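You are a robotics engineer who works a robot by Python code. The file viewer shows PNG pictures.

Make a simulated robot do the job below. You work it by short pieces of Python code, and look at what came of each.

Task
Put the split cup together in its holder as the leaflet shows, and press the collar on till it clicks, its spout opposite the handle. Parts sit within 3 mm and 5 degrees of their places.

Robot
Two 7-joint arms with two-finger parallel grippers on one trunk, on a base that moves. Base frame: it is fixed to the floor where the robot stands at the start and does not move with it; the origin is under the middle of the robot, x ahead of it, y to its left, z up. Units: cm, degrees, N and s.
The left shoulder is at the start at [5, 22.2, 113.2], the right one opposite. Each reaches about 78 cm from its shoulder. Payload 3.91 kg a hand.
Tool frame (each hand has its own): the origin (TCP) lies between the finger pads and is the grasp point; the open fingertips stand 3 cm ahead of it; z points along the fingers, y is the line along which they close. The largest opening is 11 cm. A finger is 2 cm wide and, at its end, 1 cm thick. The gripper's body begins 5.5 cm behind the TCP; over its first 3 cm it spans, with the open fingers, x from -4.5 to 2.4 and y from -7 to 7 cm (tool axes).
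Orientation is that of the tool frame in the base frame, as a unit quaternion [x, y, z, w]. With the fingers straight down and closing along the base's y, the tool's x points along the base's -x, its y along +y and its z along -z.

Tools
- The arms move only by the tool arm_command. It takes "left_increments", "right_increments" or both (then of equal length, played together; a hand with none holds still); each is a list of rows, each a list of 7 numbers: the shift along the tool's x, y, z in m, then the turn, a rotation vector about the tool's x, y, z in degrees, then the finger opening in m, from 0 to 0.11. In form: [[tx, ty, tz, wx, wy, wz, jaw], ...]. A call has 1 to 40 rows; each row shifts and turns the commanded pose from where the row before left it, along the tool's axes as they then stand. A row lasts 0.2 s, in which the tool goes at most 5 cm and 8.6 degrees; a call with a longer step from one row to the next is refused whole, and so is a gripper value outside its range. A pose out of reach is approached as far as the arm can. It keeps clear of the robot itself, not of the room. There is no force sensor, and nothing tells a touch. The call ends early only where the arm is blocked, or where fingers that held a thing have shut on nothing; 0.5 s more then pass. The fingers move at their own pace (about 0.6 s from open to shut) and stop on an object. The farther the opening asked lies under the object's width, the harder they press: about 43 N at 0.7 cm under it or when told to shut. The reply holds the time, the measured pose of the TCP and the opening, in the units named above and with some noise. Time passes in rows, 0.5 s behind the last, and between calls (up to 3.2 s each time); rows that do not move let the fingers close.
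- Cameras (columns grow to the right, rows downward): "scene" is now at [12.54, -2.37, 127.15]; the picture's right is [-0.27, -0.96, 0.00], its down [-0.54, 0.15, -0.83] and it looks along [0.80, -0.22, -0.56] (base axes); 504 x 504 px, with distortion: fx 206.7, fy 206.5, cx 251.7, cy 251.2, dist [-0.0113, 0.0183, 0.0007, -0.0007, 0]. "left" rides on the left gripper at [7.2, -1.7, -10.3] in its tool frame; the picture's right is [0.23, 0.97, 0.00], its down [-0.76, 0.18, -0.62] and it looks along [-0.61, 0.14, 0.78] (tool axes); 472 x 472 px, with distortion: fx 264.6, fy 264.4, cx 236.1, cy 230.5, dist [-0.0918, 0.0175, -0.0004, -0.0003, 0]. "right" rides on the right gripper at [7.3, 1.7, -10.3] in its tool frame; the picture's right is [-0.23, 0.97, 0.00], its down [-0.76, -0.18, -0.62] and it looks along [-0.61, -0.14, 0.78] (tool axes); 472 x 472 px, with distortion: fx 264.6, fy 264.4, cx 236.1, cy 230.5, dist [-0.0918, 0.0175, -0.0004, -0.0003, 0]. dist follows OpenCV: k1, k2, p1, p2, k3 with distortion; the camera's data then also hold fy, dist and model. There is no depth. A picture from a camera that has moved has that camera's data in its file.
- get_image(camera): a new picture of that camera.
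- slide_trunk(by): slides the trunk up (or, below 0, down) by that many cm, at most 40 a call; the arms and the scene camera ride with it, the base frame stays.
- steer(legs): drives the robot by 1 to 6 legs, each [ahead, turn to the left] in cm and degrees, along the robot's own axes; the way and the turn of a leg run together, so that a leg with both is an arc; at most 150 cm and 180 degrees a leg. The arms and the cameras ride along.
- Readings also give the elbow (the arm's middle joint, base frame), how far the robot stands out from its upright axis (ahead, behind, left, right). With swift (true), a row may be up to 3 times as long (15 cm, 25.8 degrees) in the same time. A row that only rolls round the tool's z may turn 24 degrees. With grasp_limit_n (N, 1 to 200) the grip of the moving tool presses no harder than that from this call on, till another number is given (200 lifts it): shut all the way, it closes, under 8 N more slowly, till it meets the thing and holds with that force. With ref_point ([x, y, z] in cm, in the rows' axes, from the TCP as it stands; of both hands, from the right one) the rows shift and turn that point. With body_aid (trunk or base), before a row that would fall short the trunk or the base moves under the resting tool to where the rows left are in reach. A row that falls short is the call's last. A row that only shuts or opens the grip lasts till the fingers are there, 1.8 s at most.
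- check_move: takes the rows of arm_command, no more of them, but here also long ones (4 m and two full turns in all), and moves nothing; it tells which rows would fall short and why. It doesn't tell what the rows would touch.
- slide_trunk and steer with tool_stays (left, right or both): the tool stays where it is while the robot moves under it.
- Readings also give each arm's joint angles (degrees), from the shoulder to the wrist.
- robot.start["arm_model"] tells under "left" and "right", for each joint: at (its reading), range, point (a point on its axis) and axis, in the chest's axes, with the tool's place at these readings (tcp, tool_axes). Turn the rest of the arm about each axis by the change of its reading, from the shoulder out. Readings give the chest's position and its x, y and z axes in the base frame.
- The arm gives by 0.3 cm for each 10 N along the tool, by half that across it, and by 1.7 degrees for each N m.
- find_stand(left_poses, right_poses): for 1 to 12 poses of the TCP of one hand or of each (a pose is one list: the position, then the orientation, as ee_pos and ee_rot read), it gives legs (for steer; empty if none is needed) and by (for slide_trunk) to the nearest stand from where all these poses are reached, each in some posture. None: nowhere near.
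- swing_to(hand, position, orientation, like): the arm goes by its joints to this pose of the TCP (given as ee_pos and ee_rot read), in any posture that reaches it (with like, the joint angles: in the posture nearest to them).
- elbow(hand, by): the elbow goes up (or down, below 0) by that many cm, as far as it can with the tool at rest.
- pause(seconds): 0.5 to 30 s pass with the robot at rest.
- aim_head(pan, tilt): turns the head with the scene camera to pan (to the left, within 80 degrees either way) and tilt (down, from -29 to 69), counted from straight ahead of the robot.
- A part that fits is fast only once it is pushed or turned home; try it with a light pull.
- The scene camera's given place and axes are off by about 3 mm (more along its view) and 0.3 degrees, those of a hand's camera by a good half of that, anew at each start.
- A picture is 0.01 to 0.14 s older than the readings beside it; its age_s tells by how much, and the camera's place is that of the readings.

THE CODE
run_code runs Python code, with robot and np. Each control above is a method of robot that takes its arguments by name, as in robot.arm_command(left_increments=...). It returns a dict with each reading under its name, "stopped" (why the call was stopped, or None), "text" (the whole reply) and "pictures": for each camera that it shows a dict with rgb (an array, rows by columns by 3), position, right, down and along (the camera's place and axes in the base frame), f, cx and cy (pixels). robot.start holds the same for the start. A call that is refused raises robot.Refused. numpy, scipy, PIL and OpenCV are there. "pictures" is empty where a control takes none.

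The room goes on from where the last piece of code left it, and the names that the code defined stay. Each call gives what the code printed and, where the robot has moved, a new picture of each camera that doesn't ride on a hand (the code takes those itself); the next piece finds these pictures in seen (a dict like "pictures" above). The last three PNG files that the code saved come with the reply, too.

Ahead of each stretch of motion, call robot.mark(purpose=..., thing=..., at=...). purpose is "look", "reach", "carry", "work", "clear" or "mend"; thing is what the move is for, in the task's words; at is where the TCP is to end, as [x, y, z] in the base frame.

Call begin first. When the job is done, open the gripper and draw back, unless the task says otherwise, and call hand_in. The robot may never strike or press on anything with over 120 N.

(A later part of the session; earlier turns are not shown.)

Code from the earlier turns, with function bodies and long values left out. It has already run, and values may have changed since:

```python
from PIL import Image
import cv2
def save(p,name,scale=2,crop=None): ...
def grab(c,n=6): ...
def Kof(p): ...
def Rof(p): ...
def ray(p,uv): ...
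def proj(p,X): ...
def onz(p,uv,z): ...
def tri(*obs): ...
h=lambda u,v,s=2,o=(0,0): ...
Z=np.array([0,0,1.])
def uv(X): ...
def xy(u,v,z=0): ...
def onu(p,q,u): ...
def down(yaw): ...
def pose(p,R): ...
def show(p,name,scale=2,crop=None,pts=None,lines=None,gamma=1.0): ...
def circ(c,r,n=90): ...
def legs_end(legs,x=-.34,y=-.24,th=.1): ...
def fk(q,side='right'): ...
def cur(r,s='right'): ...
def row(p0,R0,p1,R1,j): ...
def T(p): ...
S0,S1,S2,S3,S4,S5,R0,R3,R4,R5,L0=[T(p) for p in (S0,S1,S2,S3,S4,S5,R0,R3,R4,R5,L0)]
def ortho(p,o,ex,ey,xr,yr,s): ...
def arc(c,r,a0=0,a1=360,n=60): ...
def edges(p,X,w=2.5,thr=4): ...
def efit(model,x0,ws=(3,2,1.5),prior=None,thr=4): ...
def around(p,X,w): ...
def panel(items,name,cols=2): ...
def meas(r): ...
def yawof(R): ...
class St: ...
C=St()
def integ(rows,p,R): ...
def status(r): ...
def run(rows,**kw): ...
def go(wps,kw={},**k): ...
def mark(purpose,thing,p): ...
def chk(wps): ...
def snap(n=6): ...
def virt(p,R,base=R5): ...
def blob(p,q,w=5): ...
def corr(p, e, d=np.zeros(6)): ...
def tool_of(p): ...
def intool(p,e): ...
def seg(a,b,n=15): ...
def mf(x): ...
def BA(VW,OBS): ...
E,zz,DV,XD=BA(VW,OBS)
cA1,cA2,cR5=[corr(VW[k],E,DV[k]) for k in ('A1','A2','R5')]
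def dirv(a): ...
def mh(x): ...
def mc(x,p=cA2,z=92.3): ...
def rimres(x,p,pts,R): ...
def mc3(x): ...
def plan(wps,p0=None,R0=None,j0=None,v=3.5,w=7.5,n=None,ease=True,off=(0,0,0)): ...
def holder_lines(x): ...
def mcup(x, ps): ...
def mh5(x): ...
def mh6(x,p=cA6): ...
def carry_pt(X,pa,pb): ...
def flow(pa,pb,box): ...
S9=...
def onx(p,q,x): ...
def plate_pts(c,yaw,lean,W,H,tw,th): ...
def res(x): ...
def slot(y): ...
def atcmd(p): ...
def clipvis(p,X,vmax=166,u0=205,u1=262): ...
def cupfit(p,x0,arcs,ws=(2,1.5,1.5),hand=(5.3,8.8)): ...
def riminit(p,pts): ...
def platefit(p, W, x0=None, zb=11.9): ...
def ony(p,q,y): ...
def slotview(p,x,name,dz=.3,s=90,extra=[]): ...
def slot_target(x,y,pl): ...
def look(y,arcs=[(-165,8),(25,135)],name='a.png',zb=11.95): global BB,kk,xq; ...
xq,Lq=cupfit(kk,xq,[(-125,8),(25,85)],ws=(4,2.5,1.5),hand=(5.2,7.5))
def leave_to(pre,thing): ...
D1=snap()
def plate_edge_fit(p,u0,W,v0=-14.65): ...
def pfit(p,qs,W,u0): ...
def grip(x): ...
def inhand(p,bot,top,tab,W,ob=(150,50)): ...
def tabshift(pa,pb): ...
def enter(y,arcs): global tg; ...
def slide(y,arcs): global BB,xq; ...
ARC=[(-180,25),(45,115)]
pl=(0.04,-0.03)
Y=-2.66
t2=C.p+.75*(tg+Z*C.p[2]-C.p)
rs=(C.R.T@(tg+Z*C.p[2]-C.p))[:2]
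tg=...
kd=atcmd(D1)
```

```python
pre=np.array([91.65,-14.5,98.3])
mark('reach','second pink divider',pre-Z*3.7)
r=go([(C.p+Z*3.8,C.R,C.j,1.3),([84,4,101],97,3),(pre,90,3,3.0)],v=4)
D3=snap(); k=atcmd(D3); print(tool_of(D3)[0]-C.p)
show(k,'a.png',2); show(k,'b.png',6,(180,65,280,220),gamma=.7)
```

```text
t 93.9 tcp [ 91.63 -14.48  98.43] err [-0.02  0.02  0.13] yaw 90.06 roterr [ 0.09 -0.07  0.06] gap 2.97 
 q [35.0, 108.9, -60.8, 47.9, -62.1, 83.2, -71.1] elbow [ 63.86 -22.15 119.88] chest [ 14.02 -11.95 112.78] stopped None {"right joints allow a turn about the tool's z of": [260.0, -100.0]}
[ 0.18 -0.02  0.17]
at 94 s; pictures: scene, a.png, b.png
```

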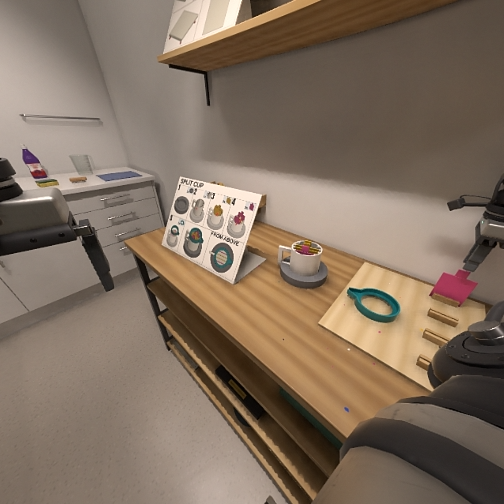

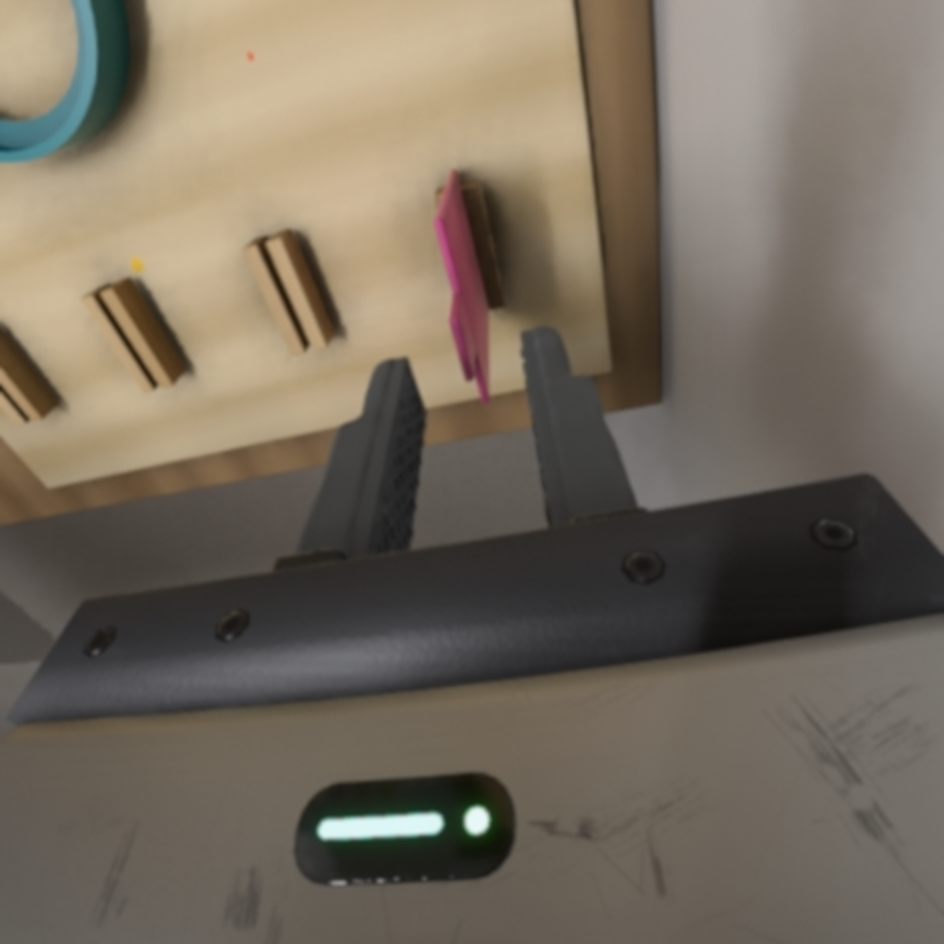

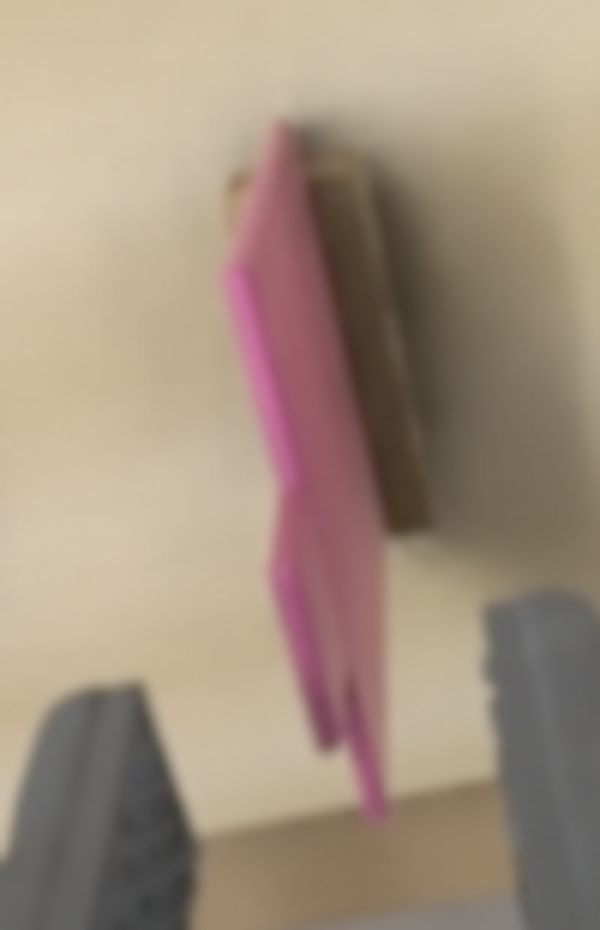

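```python
xp2=pfit(k,{i:h(*q,6,(180,65)) for i,q in {0:(282,120),1:(235,267),2:(290,490),3:(282,569),4:(329,754),6:(375,824)}.items()},6.83,91.7)
r=grip(xp2)
CC=np.array([76.30,23.22,0]); CY=106.1; Y=2.68
if .1<r['right_finger_gap']<.4:
    mark('carry','second pink divider',slot(Y)+Z*95.3)
    r=go([(C.p+Z*3,90,0,1.6),([85.5,1,106.5],96,0),(slot(Y)+[1.1,-3.5,107.8],CY-1,0),(slot(Y)+Z*105.25,CY,0,1.1)],v=3.8)
    xq[:4]=[76.3,23.22,92.75,106.1]
    BB=snap(); show(BB,'b.png',7,(130,55,270,205))
```

```text
plate [ 91.58 -14.48  82.62  89.62  -1.09] res 0.64
t 96.3 tcp [ 91.53 -14.55  94.69] err [-0.02 -0.07  0.12] yaw 90.22 roterr [-0.05 -0.25  0.23] gap 0.2 
 q [37.0, 107.3, -68.2, 49.6, -59.6, 77.5, -71.0] elbow [ 64.24 -22.03 118.96] chest [ 14.03 -11.94 112.77] stopped None {"right joints allow a turn about the tool's z of": [270.0, -100.0]}
t 100.4 tcp [ 79.    23.74 105.27] err [ 0.13 -0.23  0.02] yaw 105.99 roterr [ 0.06  0.1  -0.11] gap 0.2 
 q [-53.7, 134.4, 23.2, 38.7, -45.1, 88.0, -51.5] elbow [ 61.04   1.04 123.86] chest [ 14.03 -11.94 112.81] stopped None {"right joints allow a turn about the tool's z of": [230.0, -120.0]}
at 100 s; pictures: scene, b.png
```

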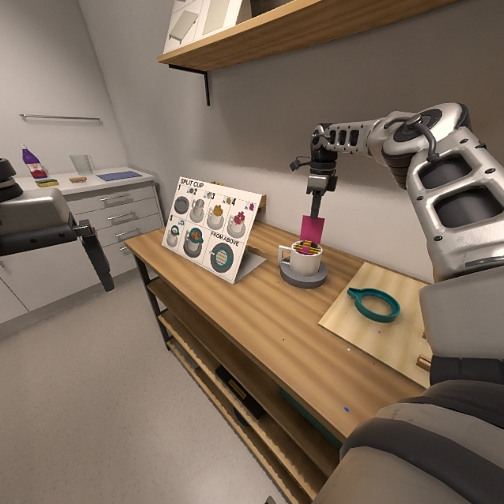

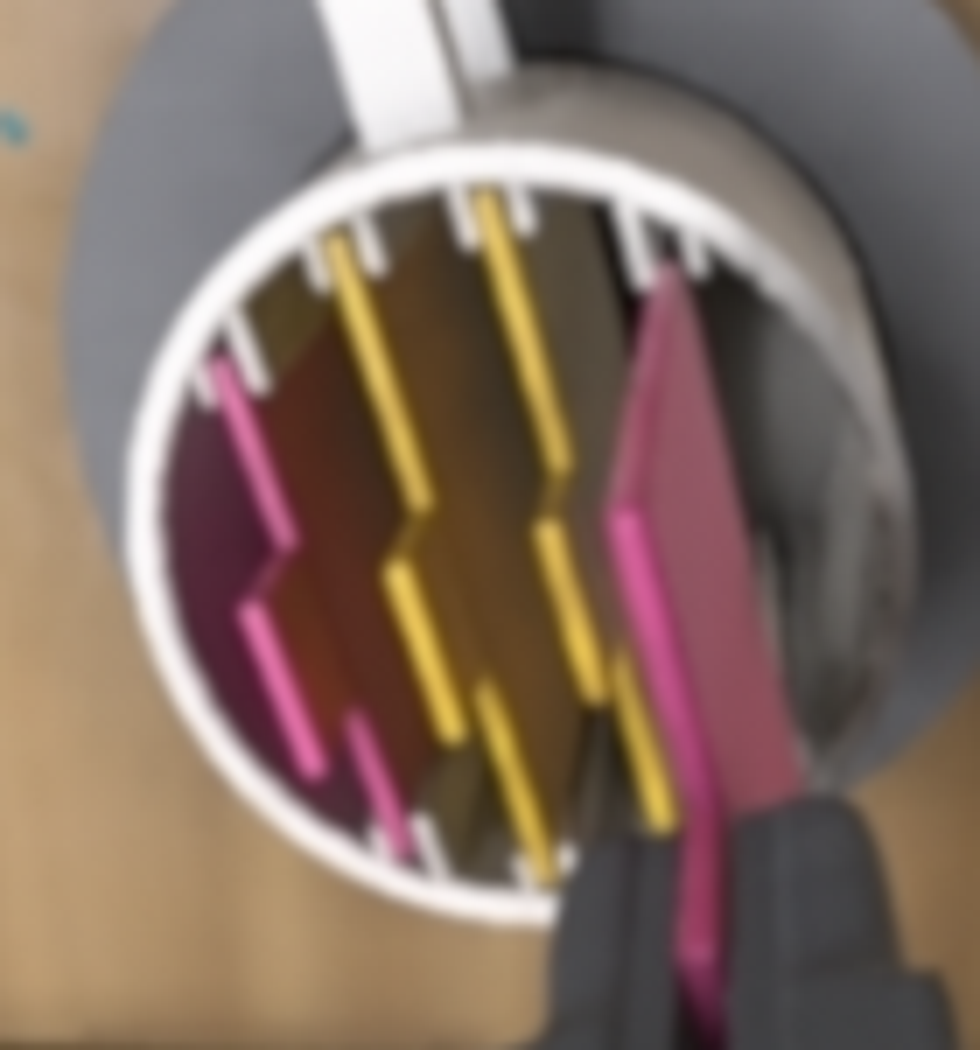

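```python
pl=inhand(BB,(667,262),(624,510),(699,958),6.83,ob=(130,55))
ARC=[(-55,-12),(14,165)]
tg=look(Y,arcs=ARC)
```

```text
bot near [ 3.46 -0.04 11.95]
top near [ 3.45 -0.02  3.  ]
tab top near [ 1.03 -0.02  0.8 ]
[0.13 0.14 0.13 0.13 0.13 0.12 0.12 0.08 0.25 0.21 0.12 0.15 0.3 ] [-0.0183, 0.1591]
pl (np.float64(0.04991299345373923), np.float64(-0.01000000125656142))
camtool-cmd [ 0.15 -0.35  0.19]
fit [76.271, 23.182, 92.697, 106.561, 0.031, 0.599, 1.578] n 139 mad 0.189
resid in tool xy [-0.06 -0.05] yaw 0.46 bottom over rim 0.6
at 100 s; pictures: a.png
```

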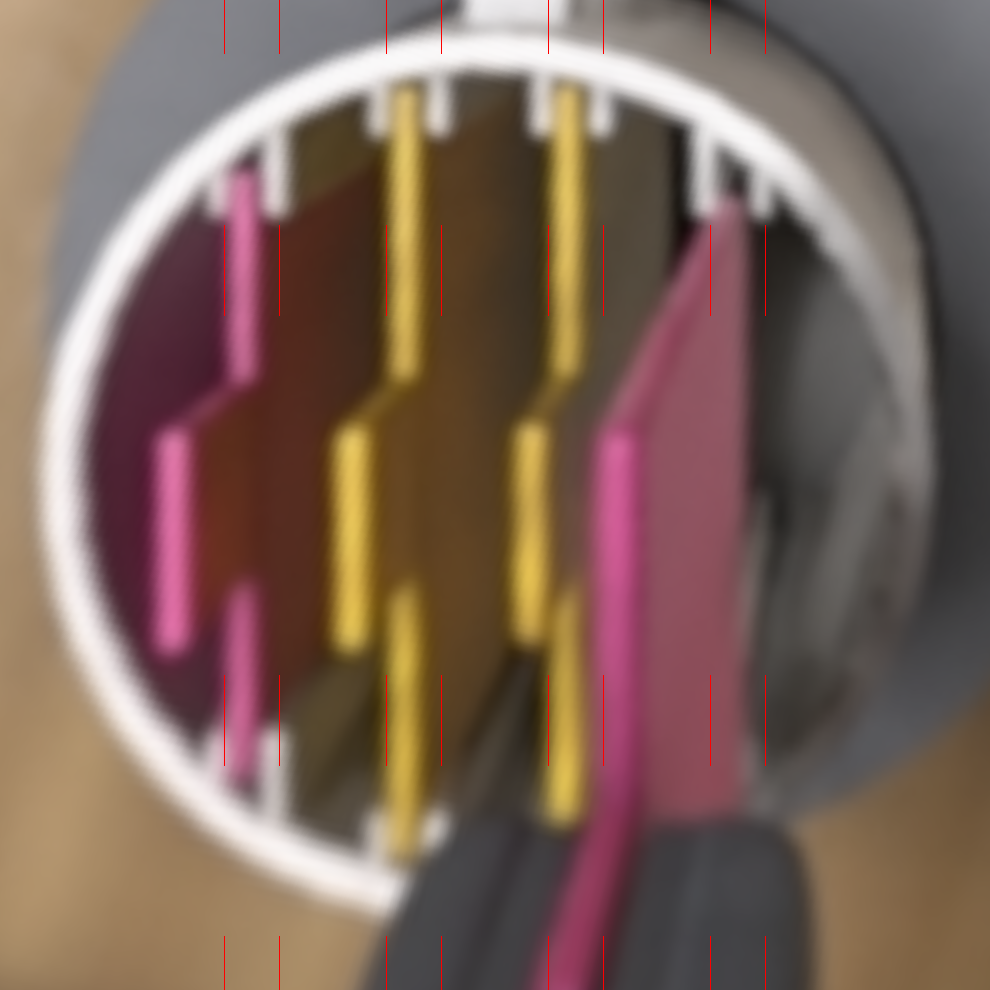

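```python
xq[:3]+=.3*dirv(106)-.06*dirv(16); xq[4]=.21
tg=look(Y,arcs=ARC)
```

```text
camtool-cmd [ 0.15 -0.35  0.19]
fit [76.16, 23.435, 92.668, 106.321, 0.217, 0.601, 1.587] n 177 mad 0.104
resid in tool xy [ 0.21 -0.08] yaw 0.22 bottom over rim 0.63
at 100 s; pictures: a.png
```

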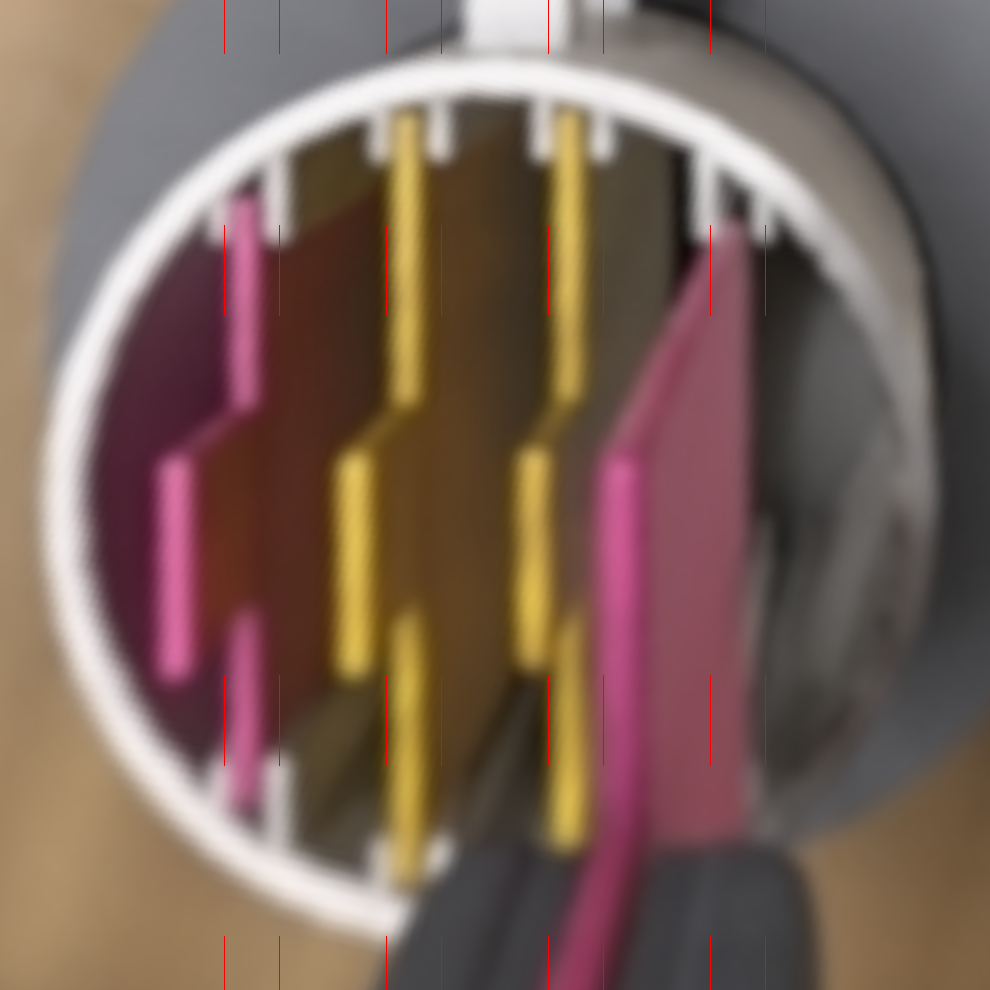

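```python
t2=C.p+.85*(tg+Z*C.p[2]-C.p)
r=go([(t2-Z*.5,106.25,0)],n=2)
tg=look(Y,arcs=ARC)
rs=(C.R.T@(tg+Z*C.p[2]-C.p))[:2]
if np.abs(rs).max()<.13 and abs(xq[4]-.21)<.03:
    tg=.7*tg+.3*C.p*[1,1,0]
    ok=enter(Y,[(-55,-12),(14,155)]); print(ok)
    if ok and abs(xq[4]-.21)<.03: slide(Y,[(-55,-12),(14,135)])
```

```text
t 101.2 tcp [ 78.82  24.   104.82] err [ 0.07 -0.11  0.07] yaw 106.47 roterr [-0.16 -0.04  0.22] gap 0.2 
 q [-54.0, 134.3, 23.2, 39.7, -45.1, 87.0, -51.4] elbow [ 60.97   1.04 123.45] chest [ 14.02 -11.94 112.81] stopped None {"right joints allow a turn about the tool's z of": [230.0, -120.0]}
camtool-cmd [ 0.13 -0.23  0.09]
fit [76.236, 23.418, 92.796, 105.93, 0.215, 0.6, 1.586] n 178 mad 0.103
resid in tool xy [-0.02  0.06] yaw -0.32 bottom over rim 0.0
t 102.4 tcp [ 78.73  24.08 104.17] err [-0.07 -0.03  0.62] yaw 106.47 roterr [ 0.5  -0.28  0.22] gap 0.2 
 q [-54.2, 133.8, 23.2, 41.0, -45.1, 85.4, -50.9] elbow [ 61.04   1.13 123.87] chest [ 13.85 -11.99 112.7 ] stopped None {"right joints allow a turn about the tool's z of": [230.0, -120.0]}
camtool-cmd [-0.01 -0.15  0.59]
fit [76.347, 23.35, 92.457, 106.03, 0.214, 0.594, 1.571] n 172 mad 0.184
resid in tool xy [-0.1  0.1] yaw -0.22 bottom over rim -0.86
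tab shift (np.int64(0), np.int64(0), 0.9993218183517456)
True
t 105.4 tcp [78.82 24.08 95.33] err [-0.04  0.01  0.27] yaw 106.31 roterr [ 0.04 -0.16  0.06] gap 0.2 
 q [-61.8, 131.3, 22.9, 46.2, -44.2, 74.3, -49.6] elbow [ 62.4    1.27 120.53] chest [ 13.89 -11.94 112.7 ] stopped None {"right joints allow a turn about the tool's z of": [230.0, -120.0]}
fit [76.355, 23.404, 92.507, 106.285, 0.209, 0.597, 1.602] n 151 mad 0.099
plate top under rim 0.4495505787258054
at 105 s; pictures: scene, a.png, b.png, c.png
```

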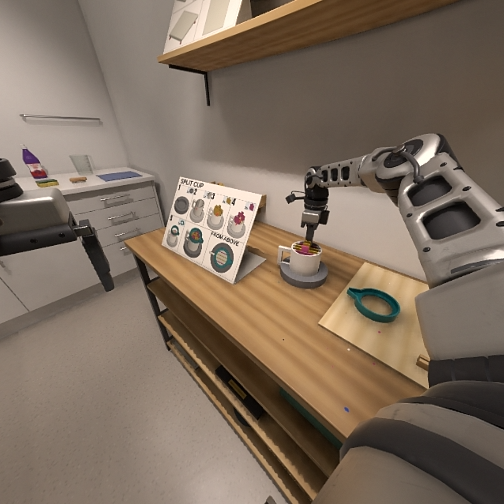

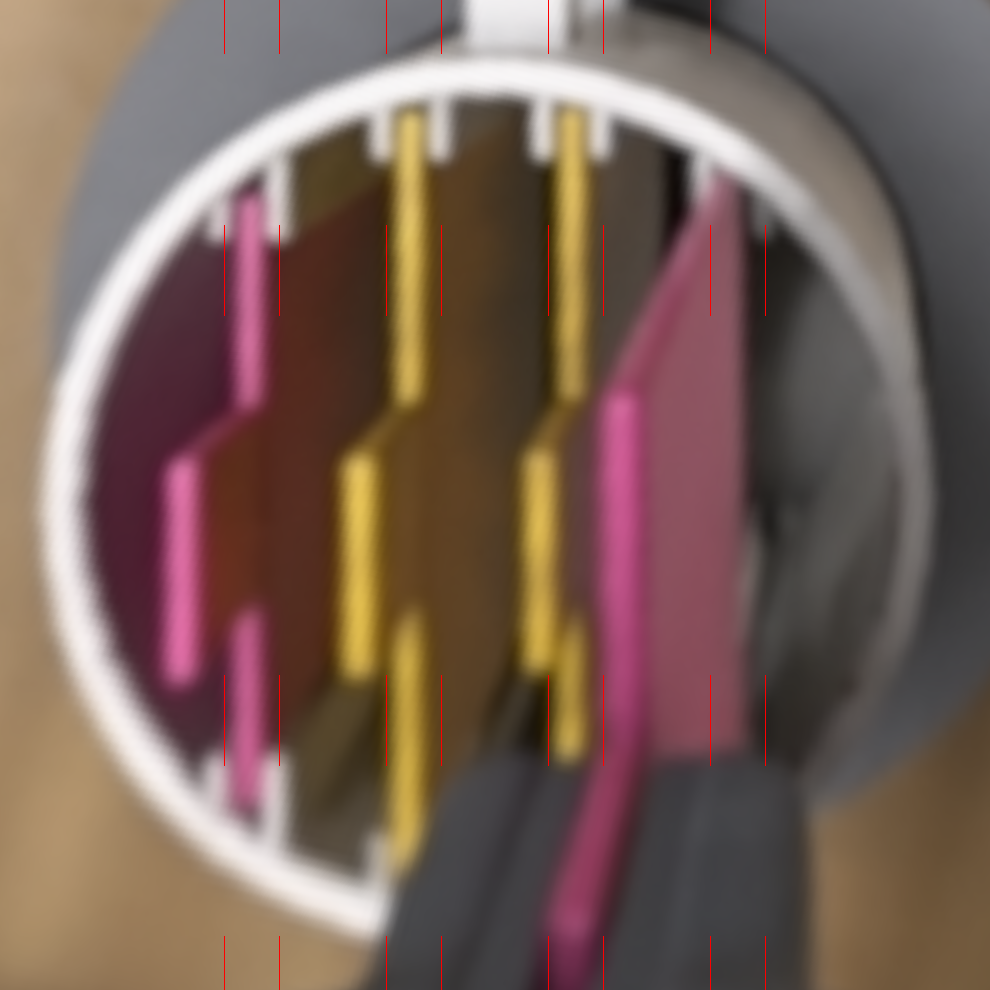

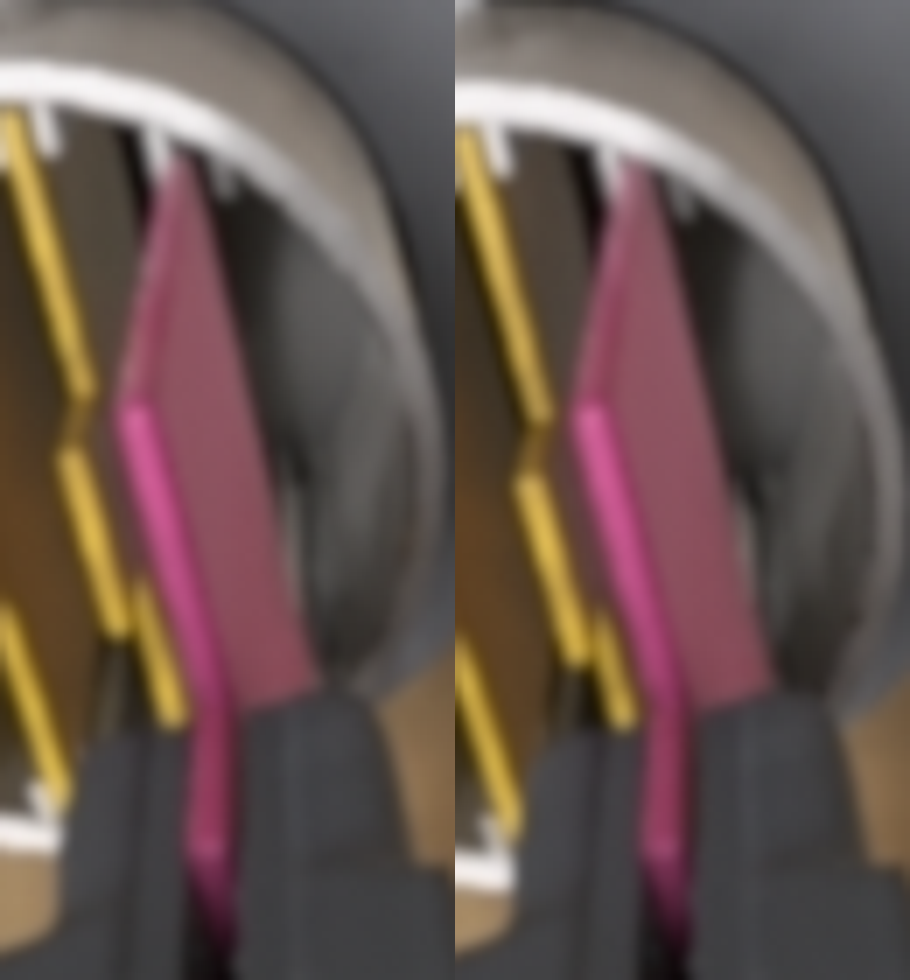

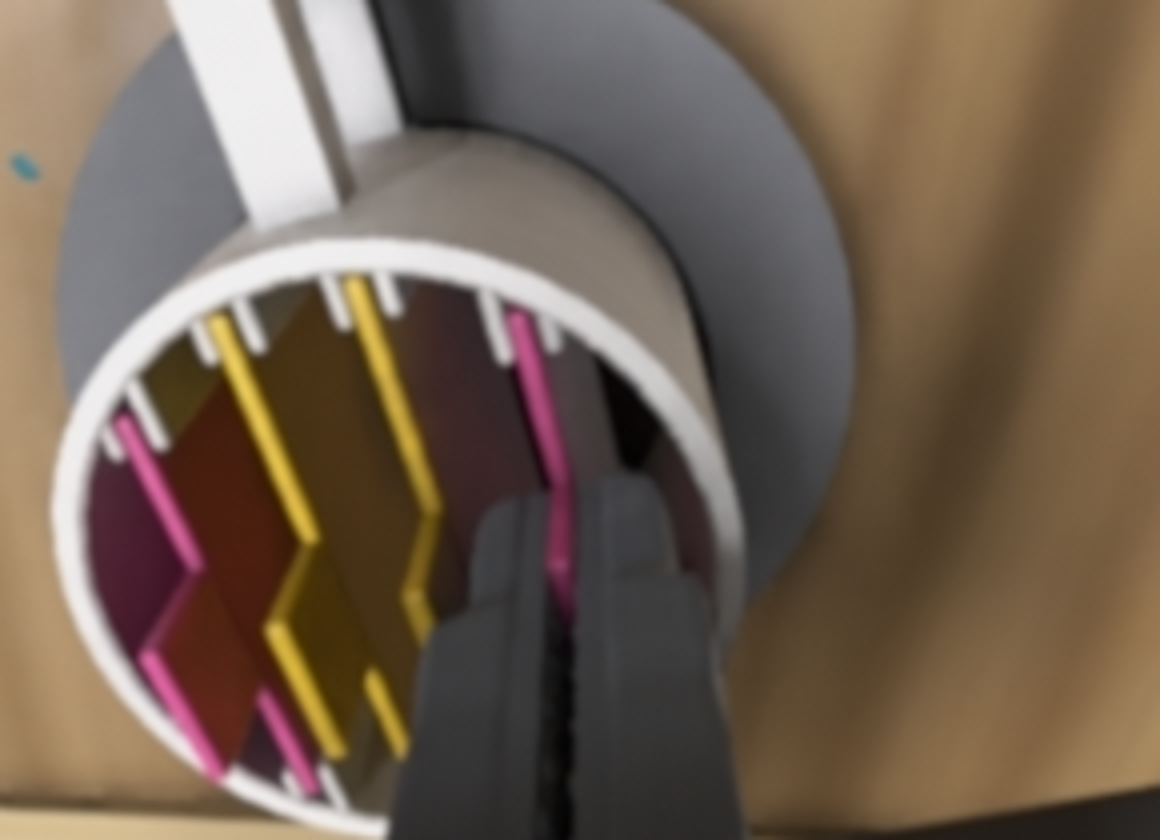

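```python
cD1=corr(D1,E); cD3=corr(D3,E)
def mk(x):
    c=x[:3]; b=np.array([x[0],x[1],82.8])
    return [(cA2,arc(c,x[3],135,260)),(cA1,arc(c,x[3],200,290)),(cA1,arc(c,x[3],25,80)),(cD1,arc(c,x[3],215,280)),(cD3,arc(c,x[3],265,290)),(cR5,arc(c,x[3],50,80)),(cR5,arc(b,x[3],130,200)),(cA1,arc(b,x[3],135,185))]
xk=efit(mk,[75.1,-.7,85,5.45],ws=(5,3,2))
panel([dict(p=p,scale=sc,crop=around(p,xk[:3],w),gamma=.7) for p,w,sc in [(cA1,66,4),(cA2,75,3.5),(S2,33,8),(S9,33,8)]],'a.png')
panel([dict(p=p,scale=sc,crop=around(p,xk[:3],w),gamma=.7,lines=[arc(xk[:3],xk[3]),arc([*xk[:2],82.8],xk[3]),arc([*xk[:2],84],4.05)]) for p,w,sc in [(cA1,66,4),(cA2,75,3.5),(cR5,75,3.5),(S9,33,8)]],'b.png')
panel([dict(p=cD1,scale=6,crop=(15,0,175,60),gamma=.7),dict(p=cD3,scale=6,crop=(0,0,160,95),gamma=.7)],'c.png',cols=1)
```

```text
fit [75.685, -0.533, 85.341, 5.334] n 446 mad 0.277
at 105 s; pictures: a.png, b.png, c.png
```

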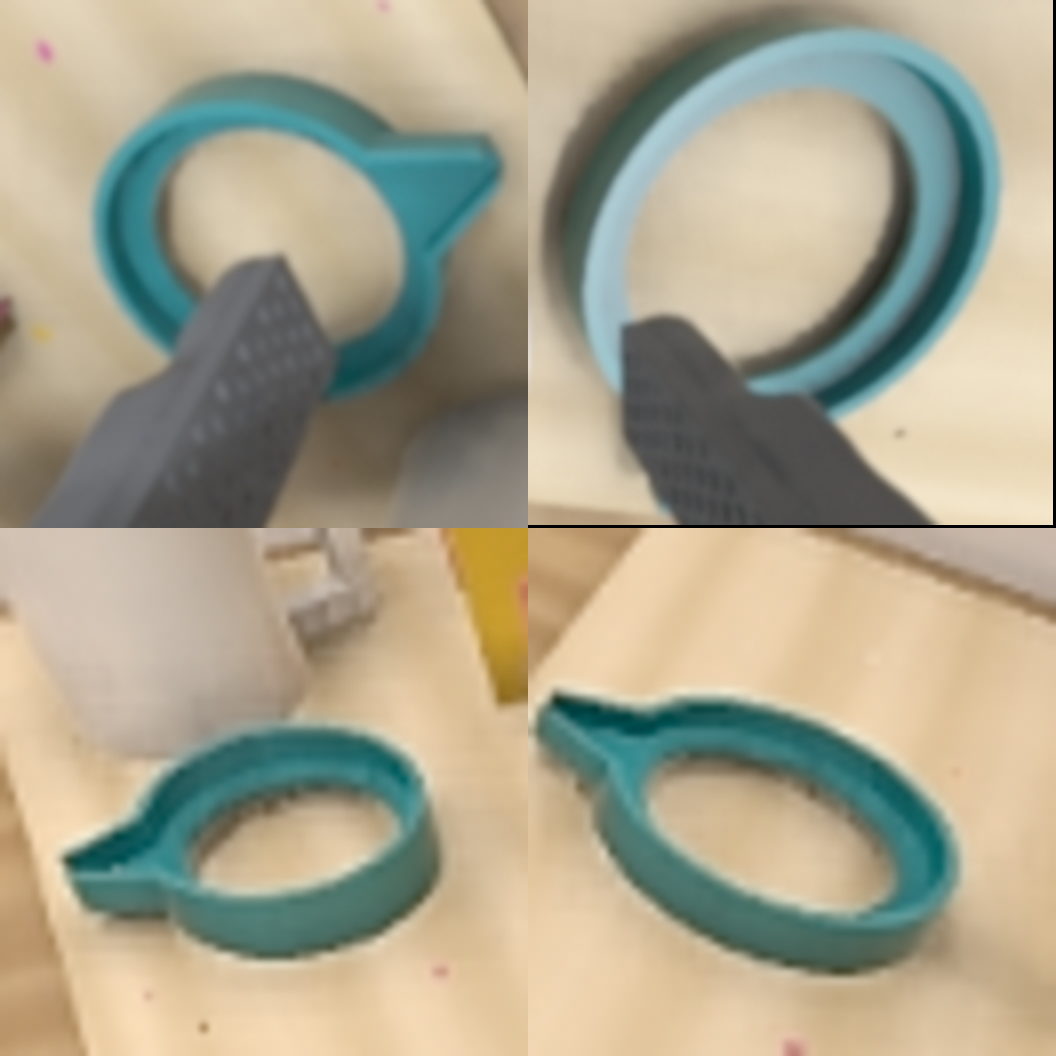

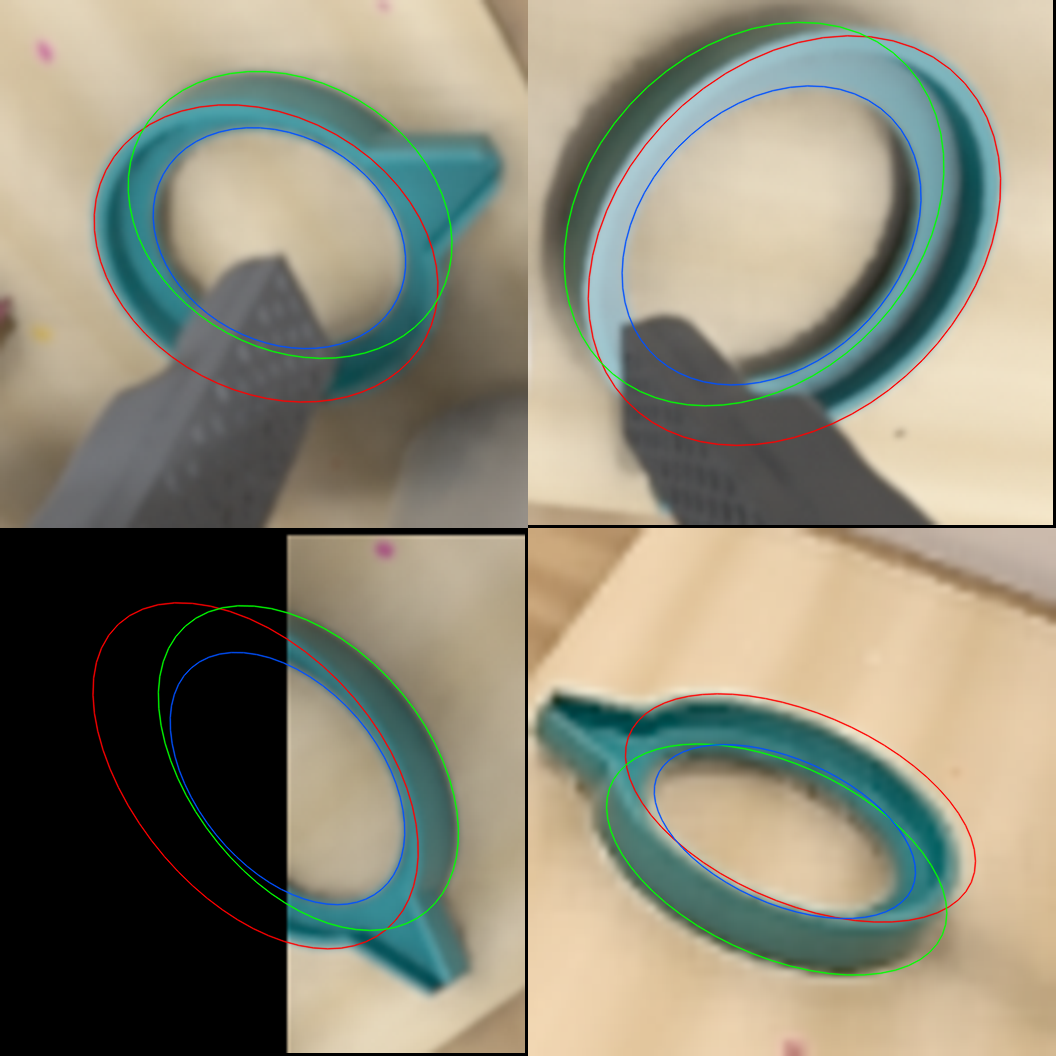

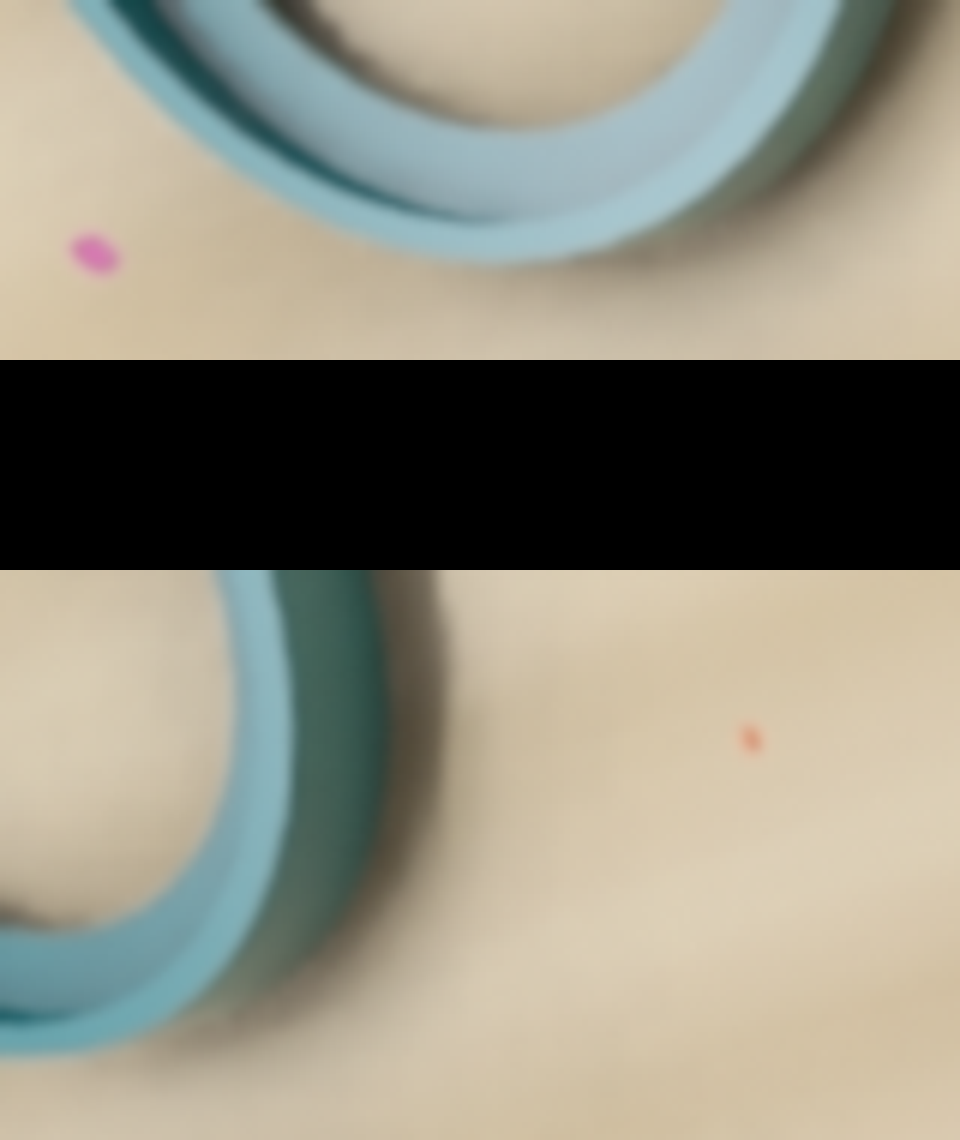

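```python
o1=around(cA1,xk[:3],66)[:2]; o5=around(cR5,xk[:3],75)[:2]
tp=onz(cA1,h(493,162,4,o1),85.3); print(tp,np.degrees(np.arctan2(*(tp-xk[:3])[1::-1])))
tp=onz(cR5,h(178,518,4),85.3); SY=float(np.degrees(np.arctan2(*(tp-xk[:3])[1::-1]))); print(tp,SY)
assert 90<SY<125
mark('clear','second pink divider',C.p+Z*3.5)
r=run([[0,0,0,0,0,0,0.009]])
KC=np.array([75.6,-.5,0])
if r['right_finger_gap']>.7:
    mark('reach','collar',KC+Z*86.1)
    r=go([(C.p+Z*3.8,C.R,C.j,1.3),([77,11.5,98],SY,9,3),(KC+3*dirv(SY)+Z*89.6,SY,11,2.4)])
    K1=snap(); k=atcmd(K1); print(tool_of(K1)[0]-C.p); S10=T(grab('scene'))
    show(k,'a.png',2); show(S10,'b.png',9,(262,225,342,300))
```

```text
[75.44  7.68 85.3 ] 91.73666058381248
[75.4   7.43 85.3 ] 92.01749108052397
t 106.3 tcp [78.83 24.11 95.15] err [-0.03  0.04  0.09] yaw 106.31 roterr [ 0.04 -0.16  0.06] gap 0.85 
 q [-61.7, 131.2, 22.9, 46.5, -44.2, 74.1, -49.5] elbow [ 62.4    1.27 120.53] chest [ 14.04 -11.88 112.83] stopped None {"right joints allow a turn about the tool's z of": [230.0, -120.0]}
t 109.7 tcp [75.51  2.57 89.69] err [0.01 0.07 0.09] yaw 92.01 roterr [ 0.35 -0.11 -0.  ] gap 10.86 
 q [13.8, 113.7, -46.8, 97.7, -67.5, 57.5, -26.4] elbow [ 63.47 -19.26 123.1 ] chest [ 14.04 -11.88 112.81] stopped None {"right joints allow a turn about the tool's z of": [250.0, -150.0]}
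[ 0.14 -0.12  0.19]
at 110 s; pictures: scene, a.png, b.png
```

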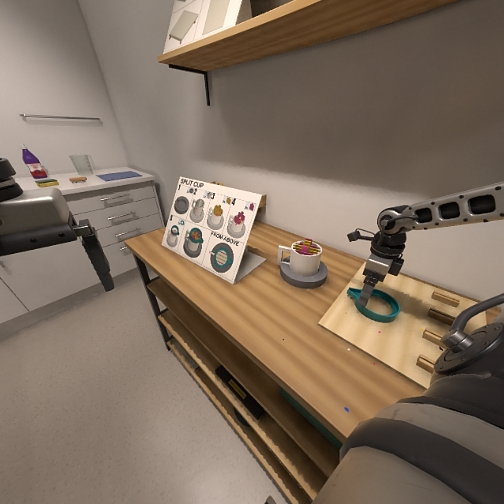

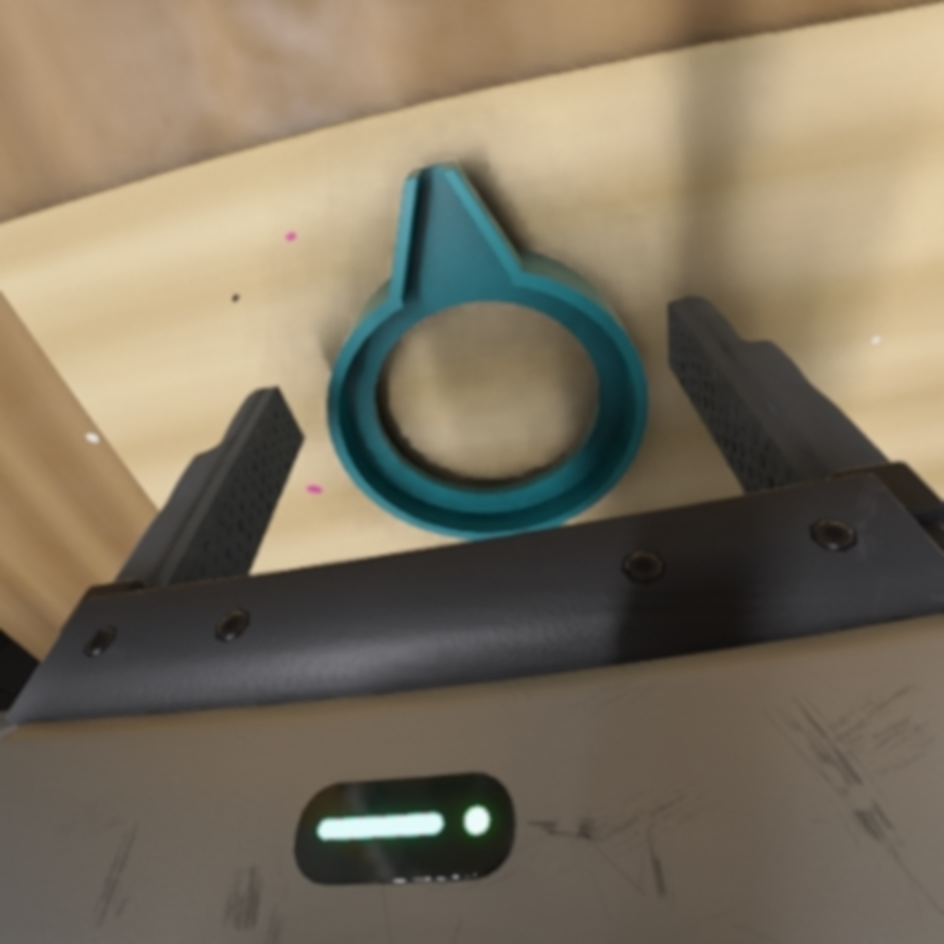

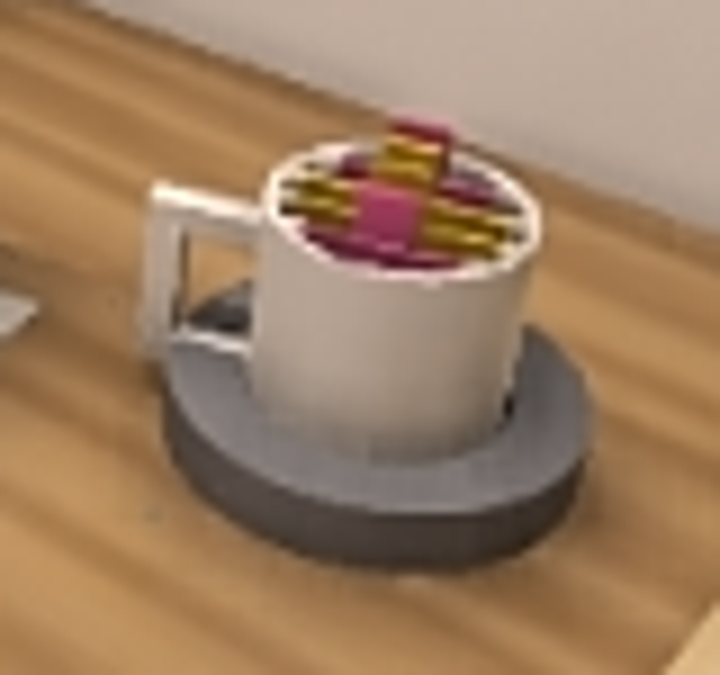

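```python
for kx in ['darkB','spinkB','pinkB']:
    q=blob(k,{'darkB':h(235,297),'spinkB':h(291,236),'pinkB':h(314,489)}[kx],6); print(kx,XD[kx],onz(k,q,82.65))
def mk1(x,p=k,z=85.15):
    c=np.array([x[0],x[1],z]); 
    return [(p,arc(c,x[2],165,262)),(p,arc(c,x[2],305,380)),(p,arc(c,x[3],180,360)),(p,arc([x[0],x[1],x[4]],x[5],0,360,90))]
xk1=efit(mk1,[75.5,-.4,5.4,5.0,84,4.0],ws=(4,3,2))
im=ortho(k,np.array([*xk1[:2],85.15]),dirv(SY-90),dirv(SY),(-7,7),(-6,9.5),60); cv2.line(im,(420,0),(420,930),(255,0,0),1)
Image.fromarray(im).save('a.png'); show(k,'b.png',4.5,(145,70,345,280),lines=[X for _,X in mk1(xk1)],gamma=.7)
```

```text
darkB [68.06  4.76] [67.77  4.85 82.65]
spinkB [70.71  6.26] [70.43  6.36 82.65]
pinkB [67.56 -3.88] [67.24 -3.87 82.65]
fit [75.469, -0.452, 5.392, 4.98, 83.887, 4.013] n 259 mad 0.121
at 110 s; pictures: a.png, b.png
```

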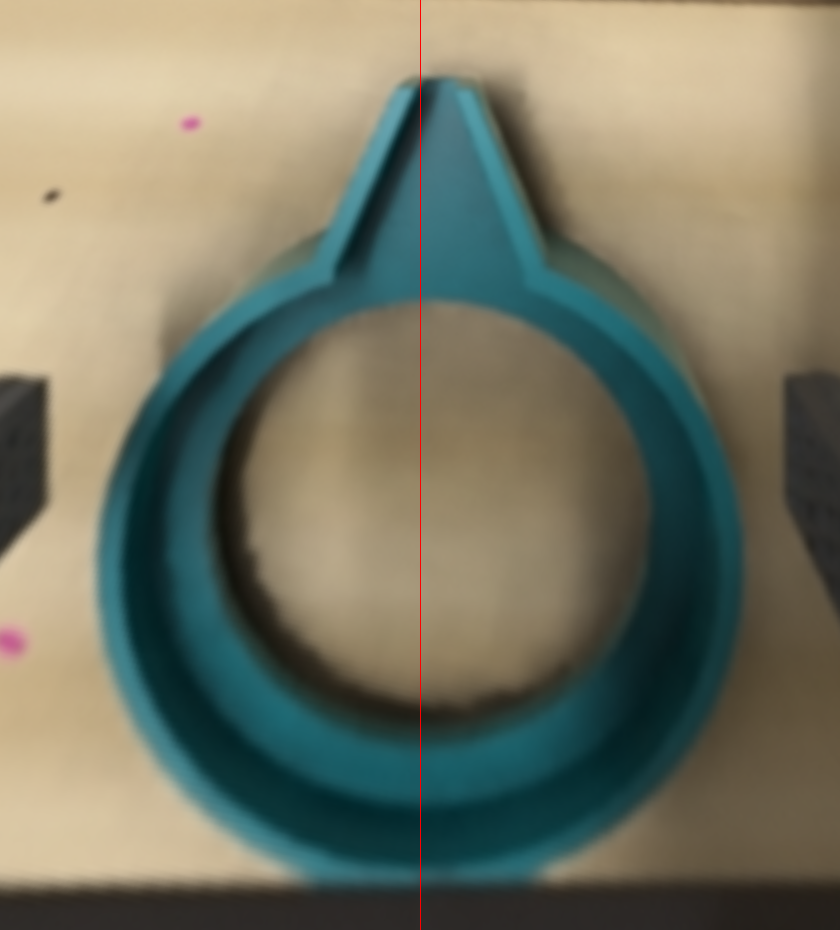

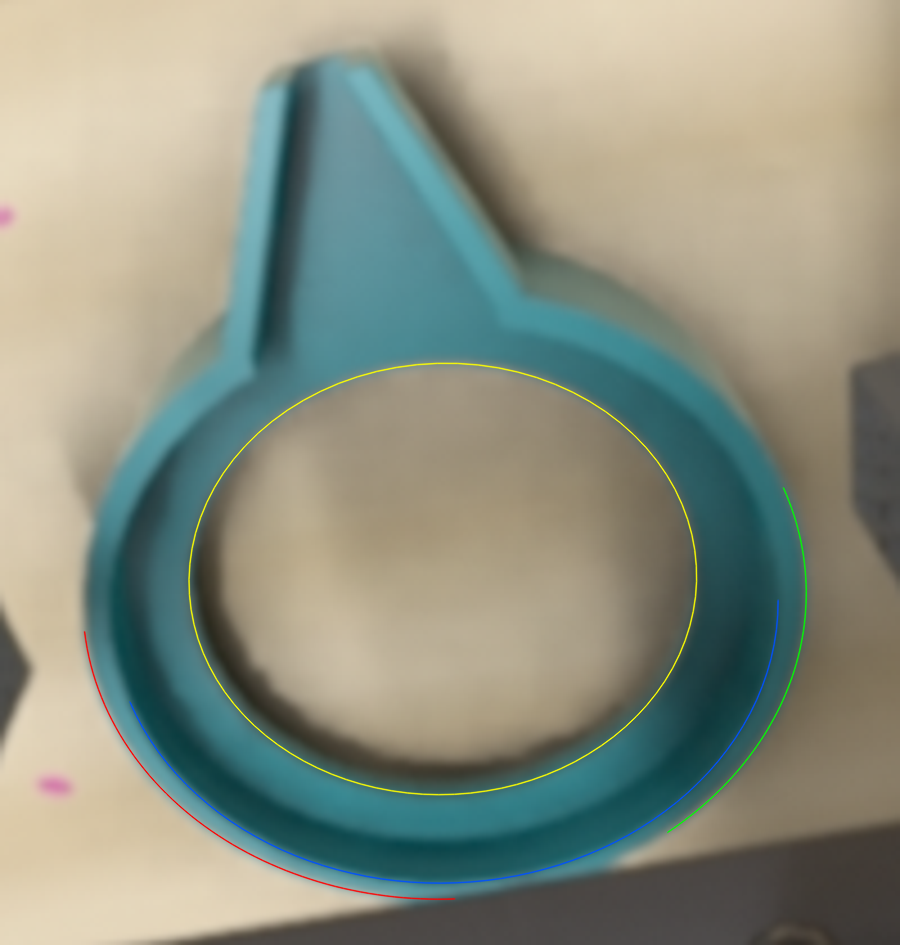

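```python
SY=90.1; KC=np.array([xk1[0],xk1[1],0])
rows=plan([(KC+2.7*dirv(SY)+Z*86.1,SY,11)],n=5)
rows[0][6]=0.104
r=run(rows)
K2=snap(); k=atcmd(K2); print(tool_of(K2)[0]-C.p)
def mk2(x,p,a=90.1,far=115):
    c=np.array(x[:3])
    return [(p,arc(c,5.39,a+62,a+far)),(p,arc(c,5.39,a-far,a-75)),(p,arc(c,4.98,a+60,a+far)),(p,arc(c-Z*1.265,x[3],a-110,a+60,90))]
xk2=efit(lambda x:mk2(x,k),[*xk1[:2],85.15,4.0],ws=(5,3,2))
show(k,'a.png',2,lines=[X for _,X in mk2(xk2,k)]); print(C.R.T@(xk2[:3]-C.p))
```

```text
t 111.2 tcp [75.36  2.13 86.11] err [-0.1  -0.12  0.01] yaw 90.23 roterr [0.16 0.02 0.13] gap 10.97 
 q [11.4, 110.1, -48.3, 96.8, -70.4, 53.4, -23.4] elbow [ 64.31 -19.07 121.69] chest [ 14.04 -11.88 112.81] stopped None {"right joints allow a turn about the tool's z of": [260.0, -150.0]}
[ 0.05 -0.17  0.12]
fit [75.576, -0.393, 85.202, 4.014] n 253 mad 0.111
[-2.64  0.11  0.9 ]
at 111 s; pictures: scene, a.png
```

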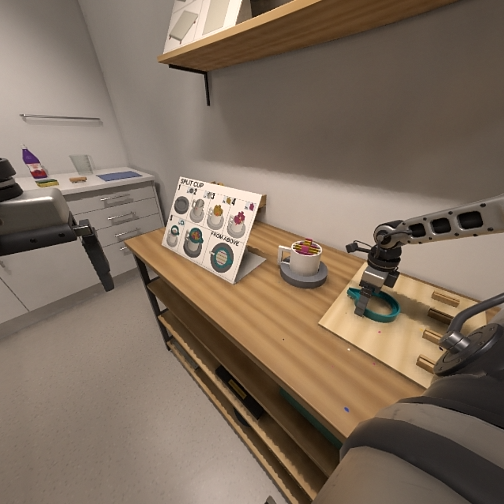

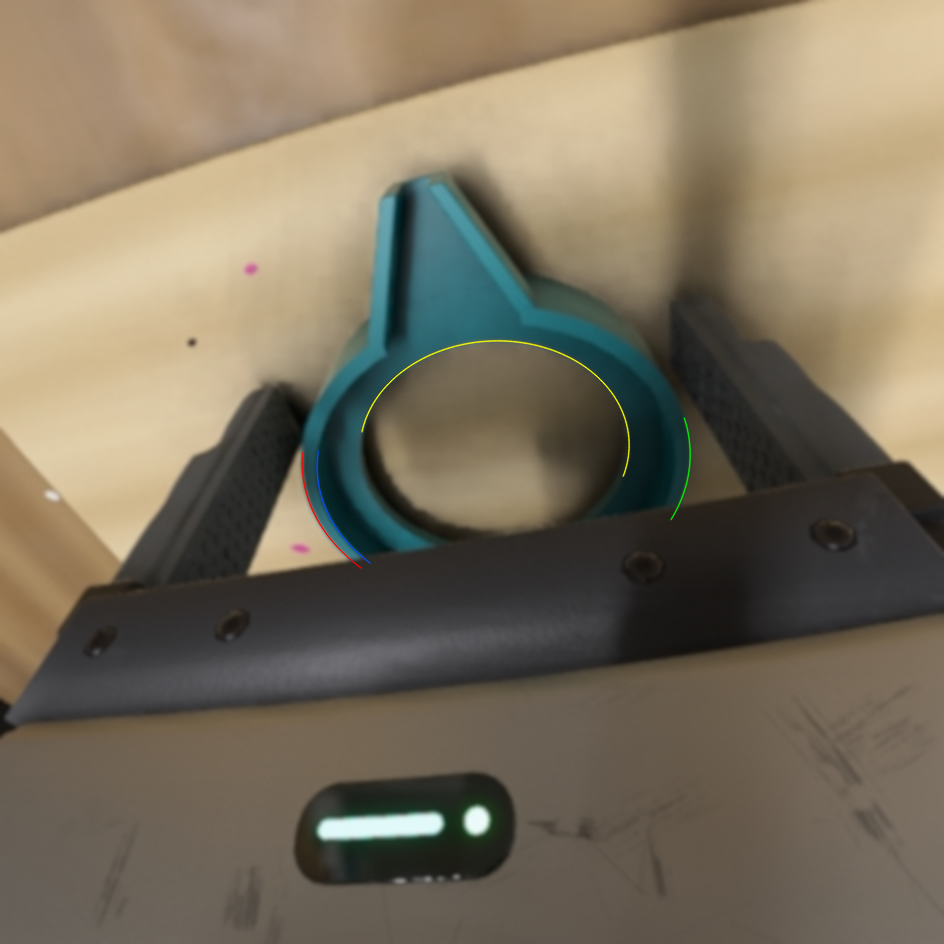

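```python
t=np.array([xk2[0]-.02,xk2[1],86.1])
r=go([([t[0],C.p[1]-.8,86.1],SY,11),(t,SY,11)],n=5)
K3=snap(); k=atcmd(K3)
def mk3(x,p,a):
    c=np.array(x[:3])
    return [(p,arc(c,5.39,a+112,a+145,20)),(p,arc(c,5.39,a-145,a-112,20)),(p,arc(c,5.39,a+28,a+60,20)),(p,arc(c,5.39,a-60,a-28,20)),(p,arc(c,4.98,a+60,a+140,40)),(p,arc(c-Z*1.265,x[3],a-110,a+60,70))]
xk3=efit(lambda x:mk3(x,k,SY),[*xk2[:3],4.01],ws=(5,3,2)); d=C.R.T@(xk3[:3]-C.p); print(d)
if abs(d[0])<.35 and abs(d[1])<.2:
    r=run([[0,0,0,0,0,0,0.09]],grasp_limit_n=200)
    K3=snap(); k=atcmd(K3); xk3=efit(lambda x:mk3(x,k,SY),xk3,ws=(4,3,2)); print(C.R.T@(xk3[:3]-C.p))
show(k,'a.png',2,lines=[X for _,X in mk3(xk3,k,SY)])
```

```text
t 112.5 tcp [75.6  -0.4  86.01] err [ 0.04 -0.01 -0.09] yaw 90.13 roterr [0.32 0.04 0.03] gap 10.97 
 q [13.5, 113.7, -55.0, 98.8, -67.1, 49.4, -27.2] elbow [ 63.55 -19.45 123.15] chest [ 14.04 -11.88 112.81] stopped None {"right joints allow a turn about the tool's z of": [270.0, -150.0]}
fit [75.607, -0.462, 85.278, 3.986] n 189 mad 0.109
[-0.07  0.05  0.82]
t 113.1 tcp [75.59 -0.4  86.02] err [ 0.03 -0.01 -0.08] yaw 90.13 roterr [0.32 0.04 0.03] gap 10.7 
 q [13.5, 113.7, -55.0, 98.8, -67.1, 49.3, -27.2] elbow [ 63.55 -19.45 123.15] chest [ 14.04 -11.88 112.81] stopped None {"right joints allow a turn about the tool's z of": [270.0, -150.0]}
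fit [75.586, -0.472, 85.275, 3.987] n 186 mad 0.104
[-0.08  0.03  0.83]
at 113 s; pictures: scene, a.png
```

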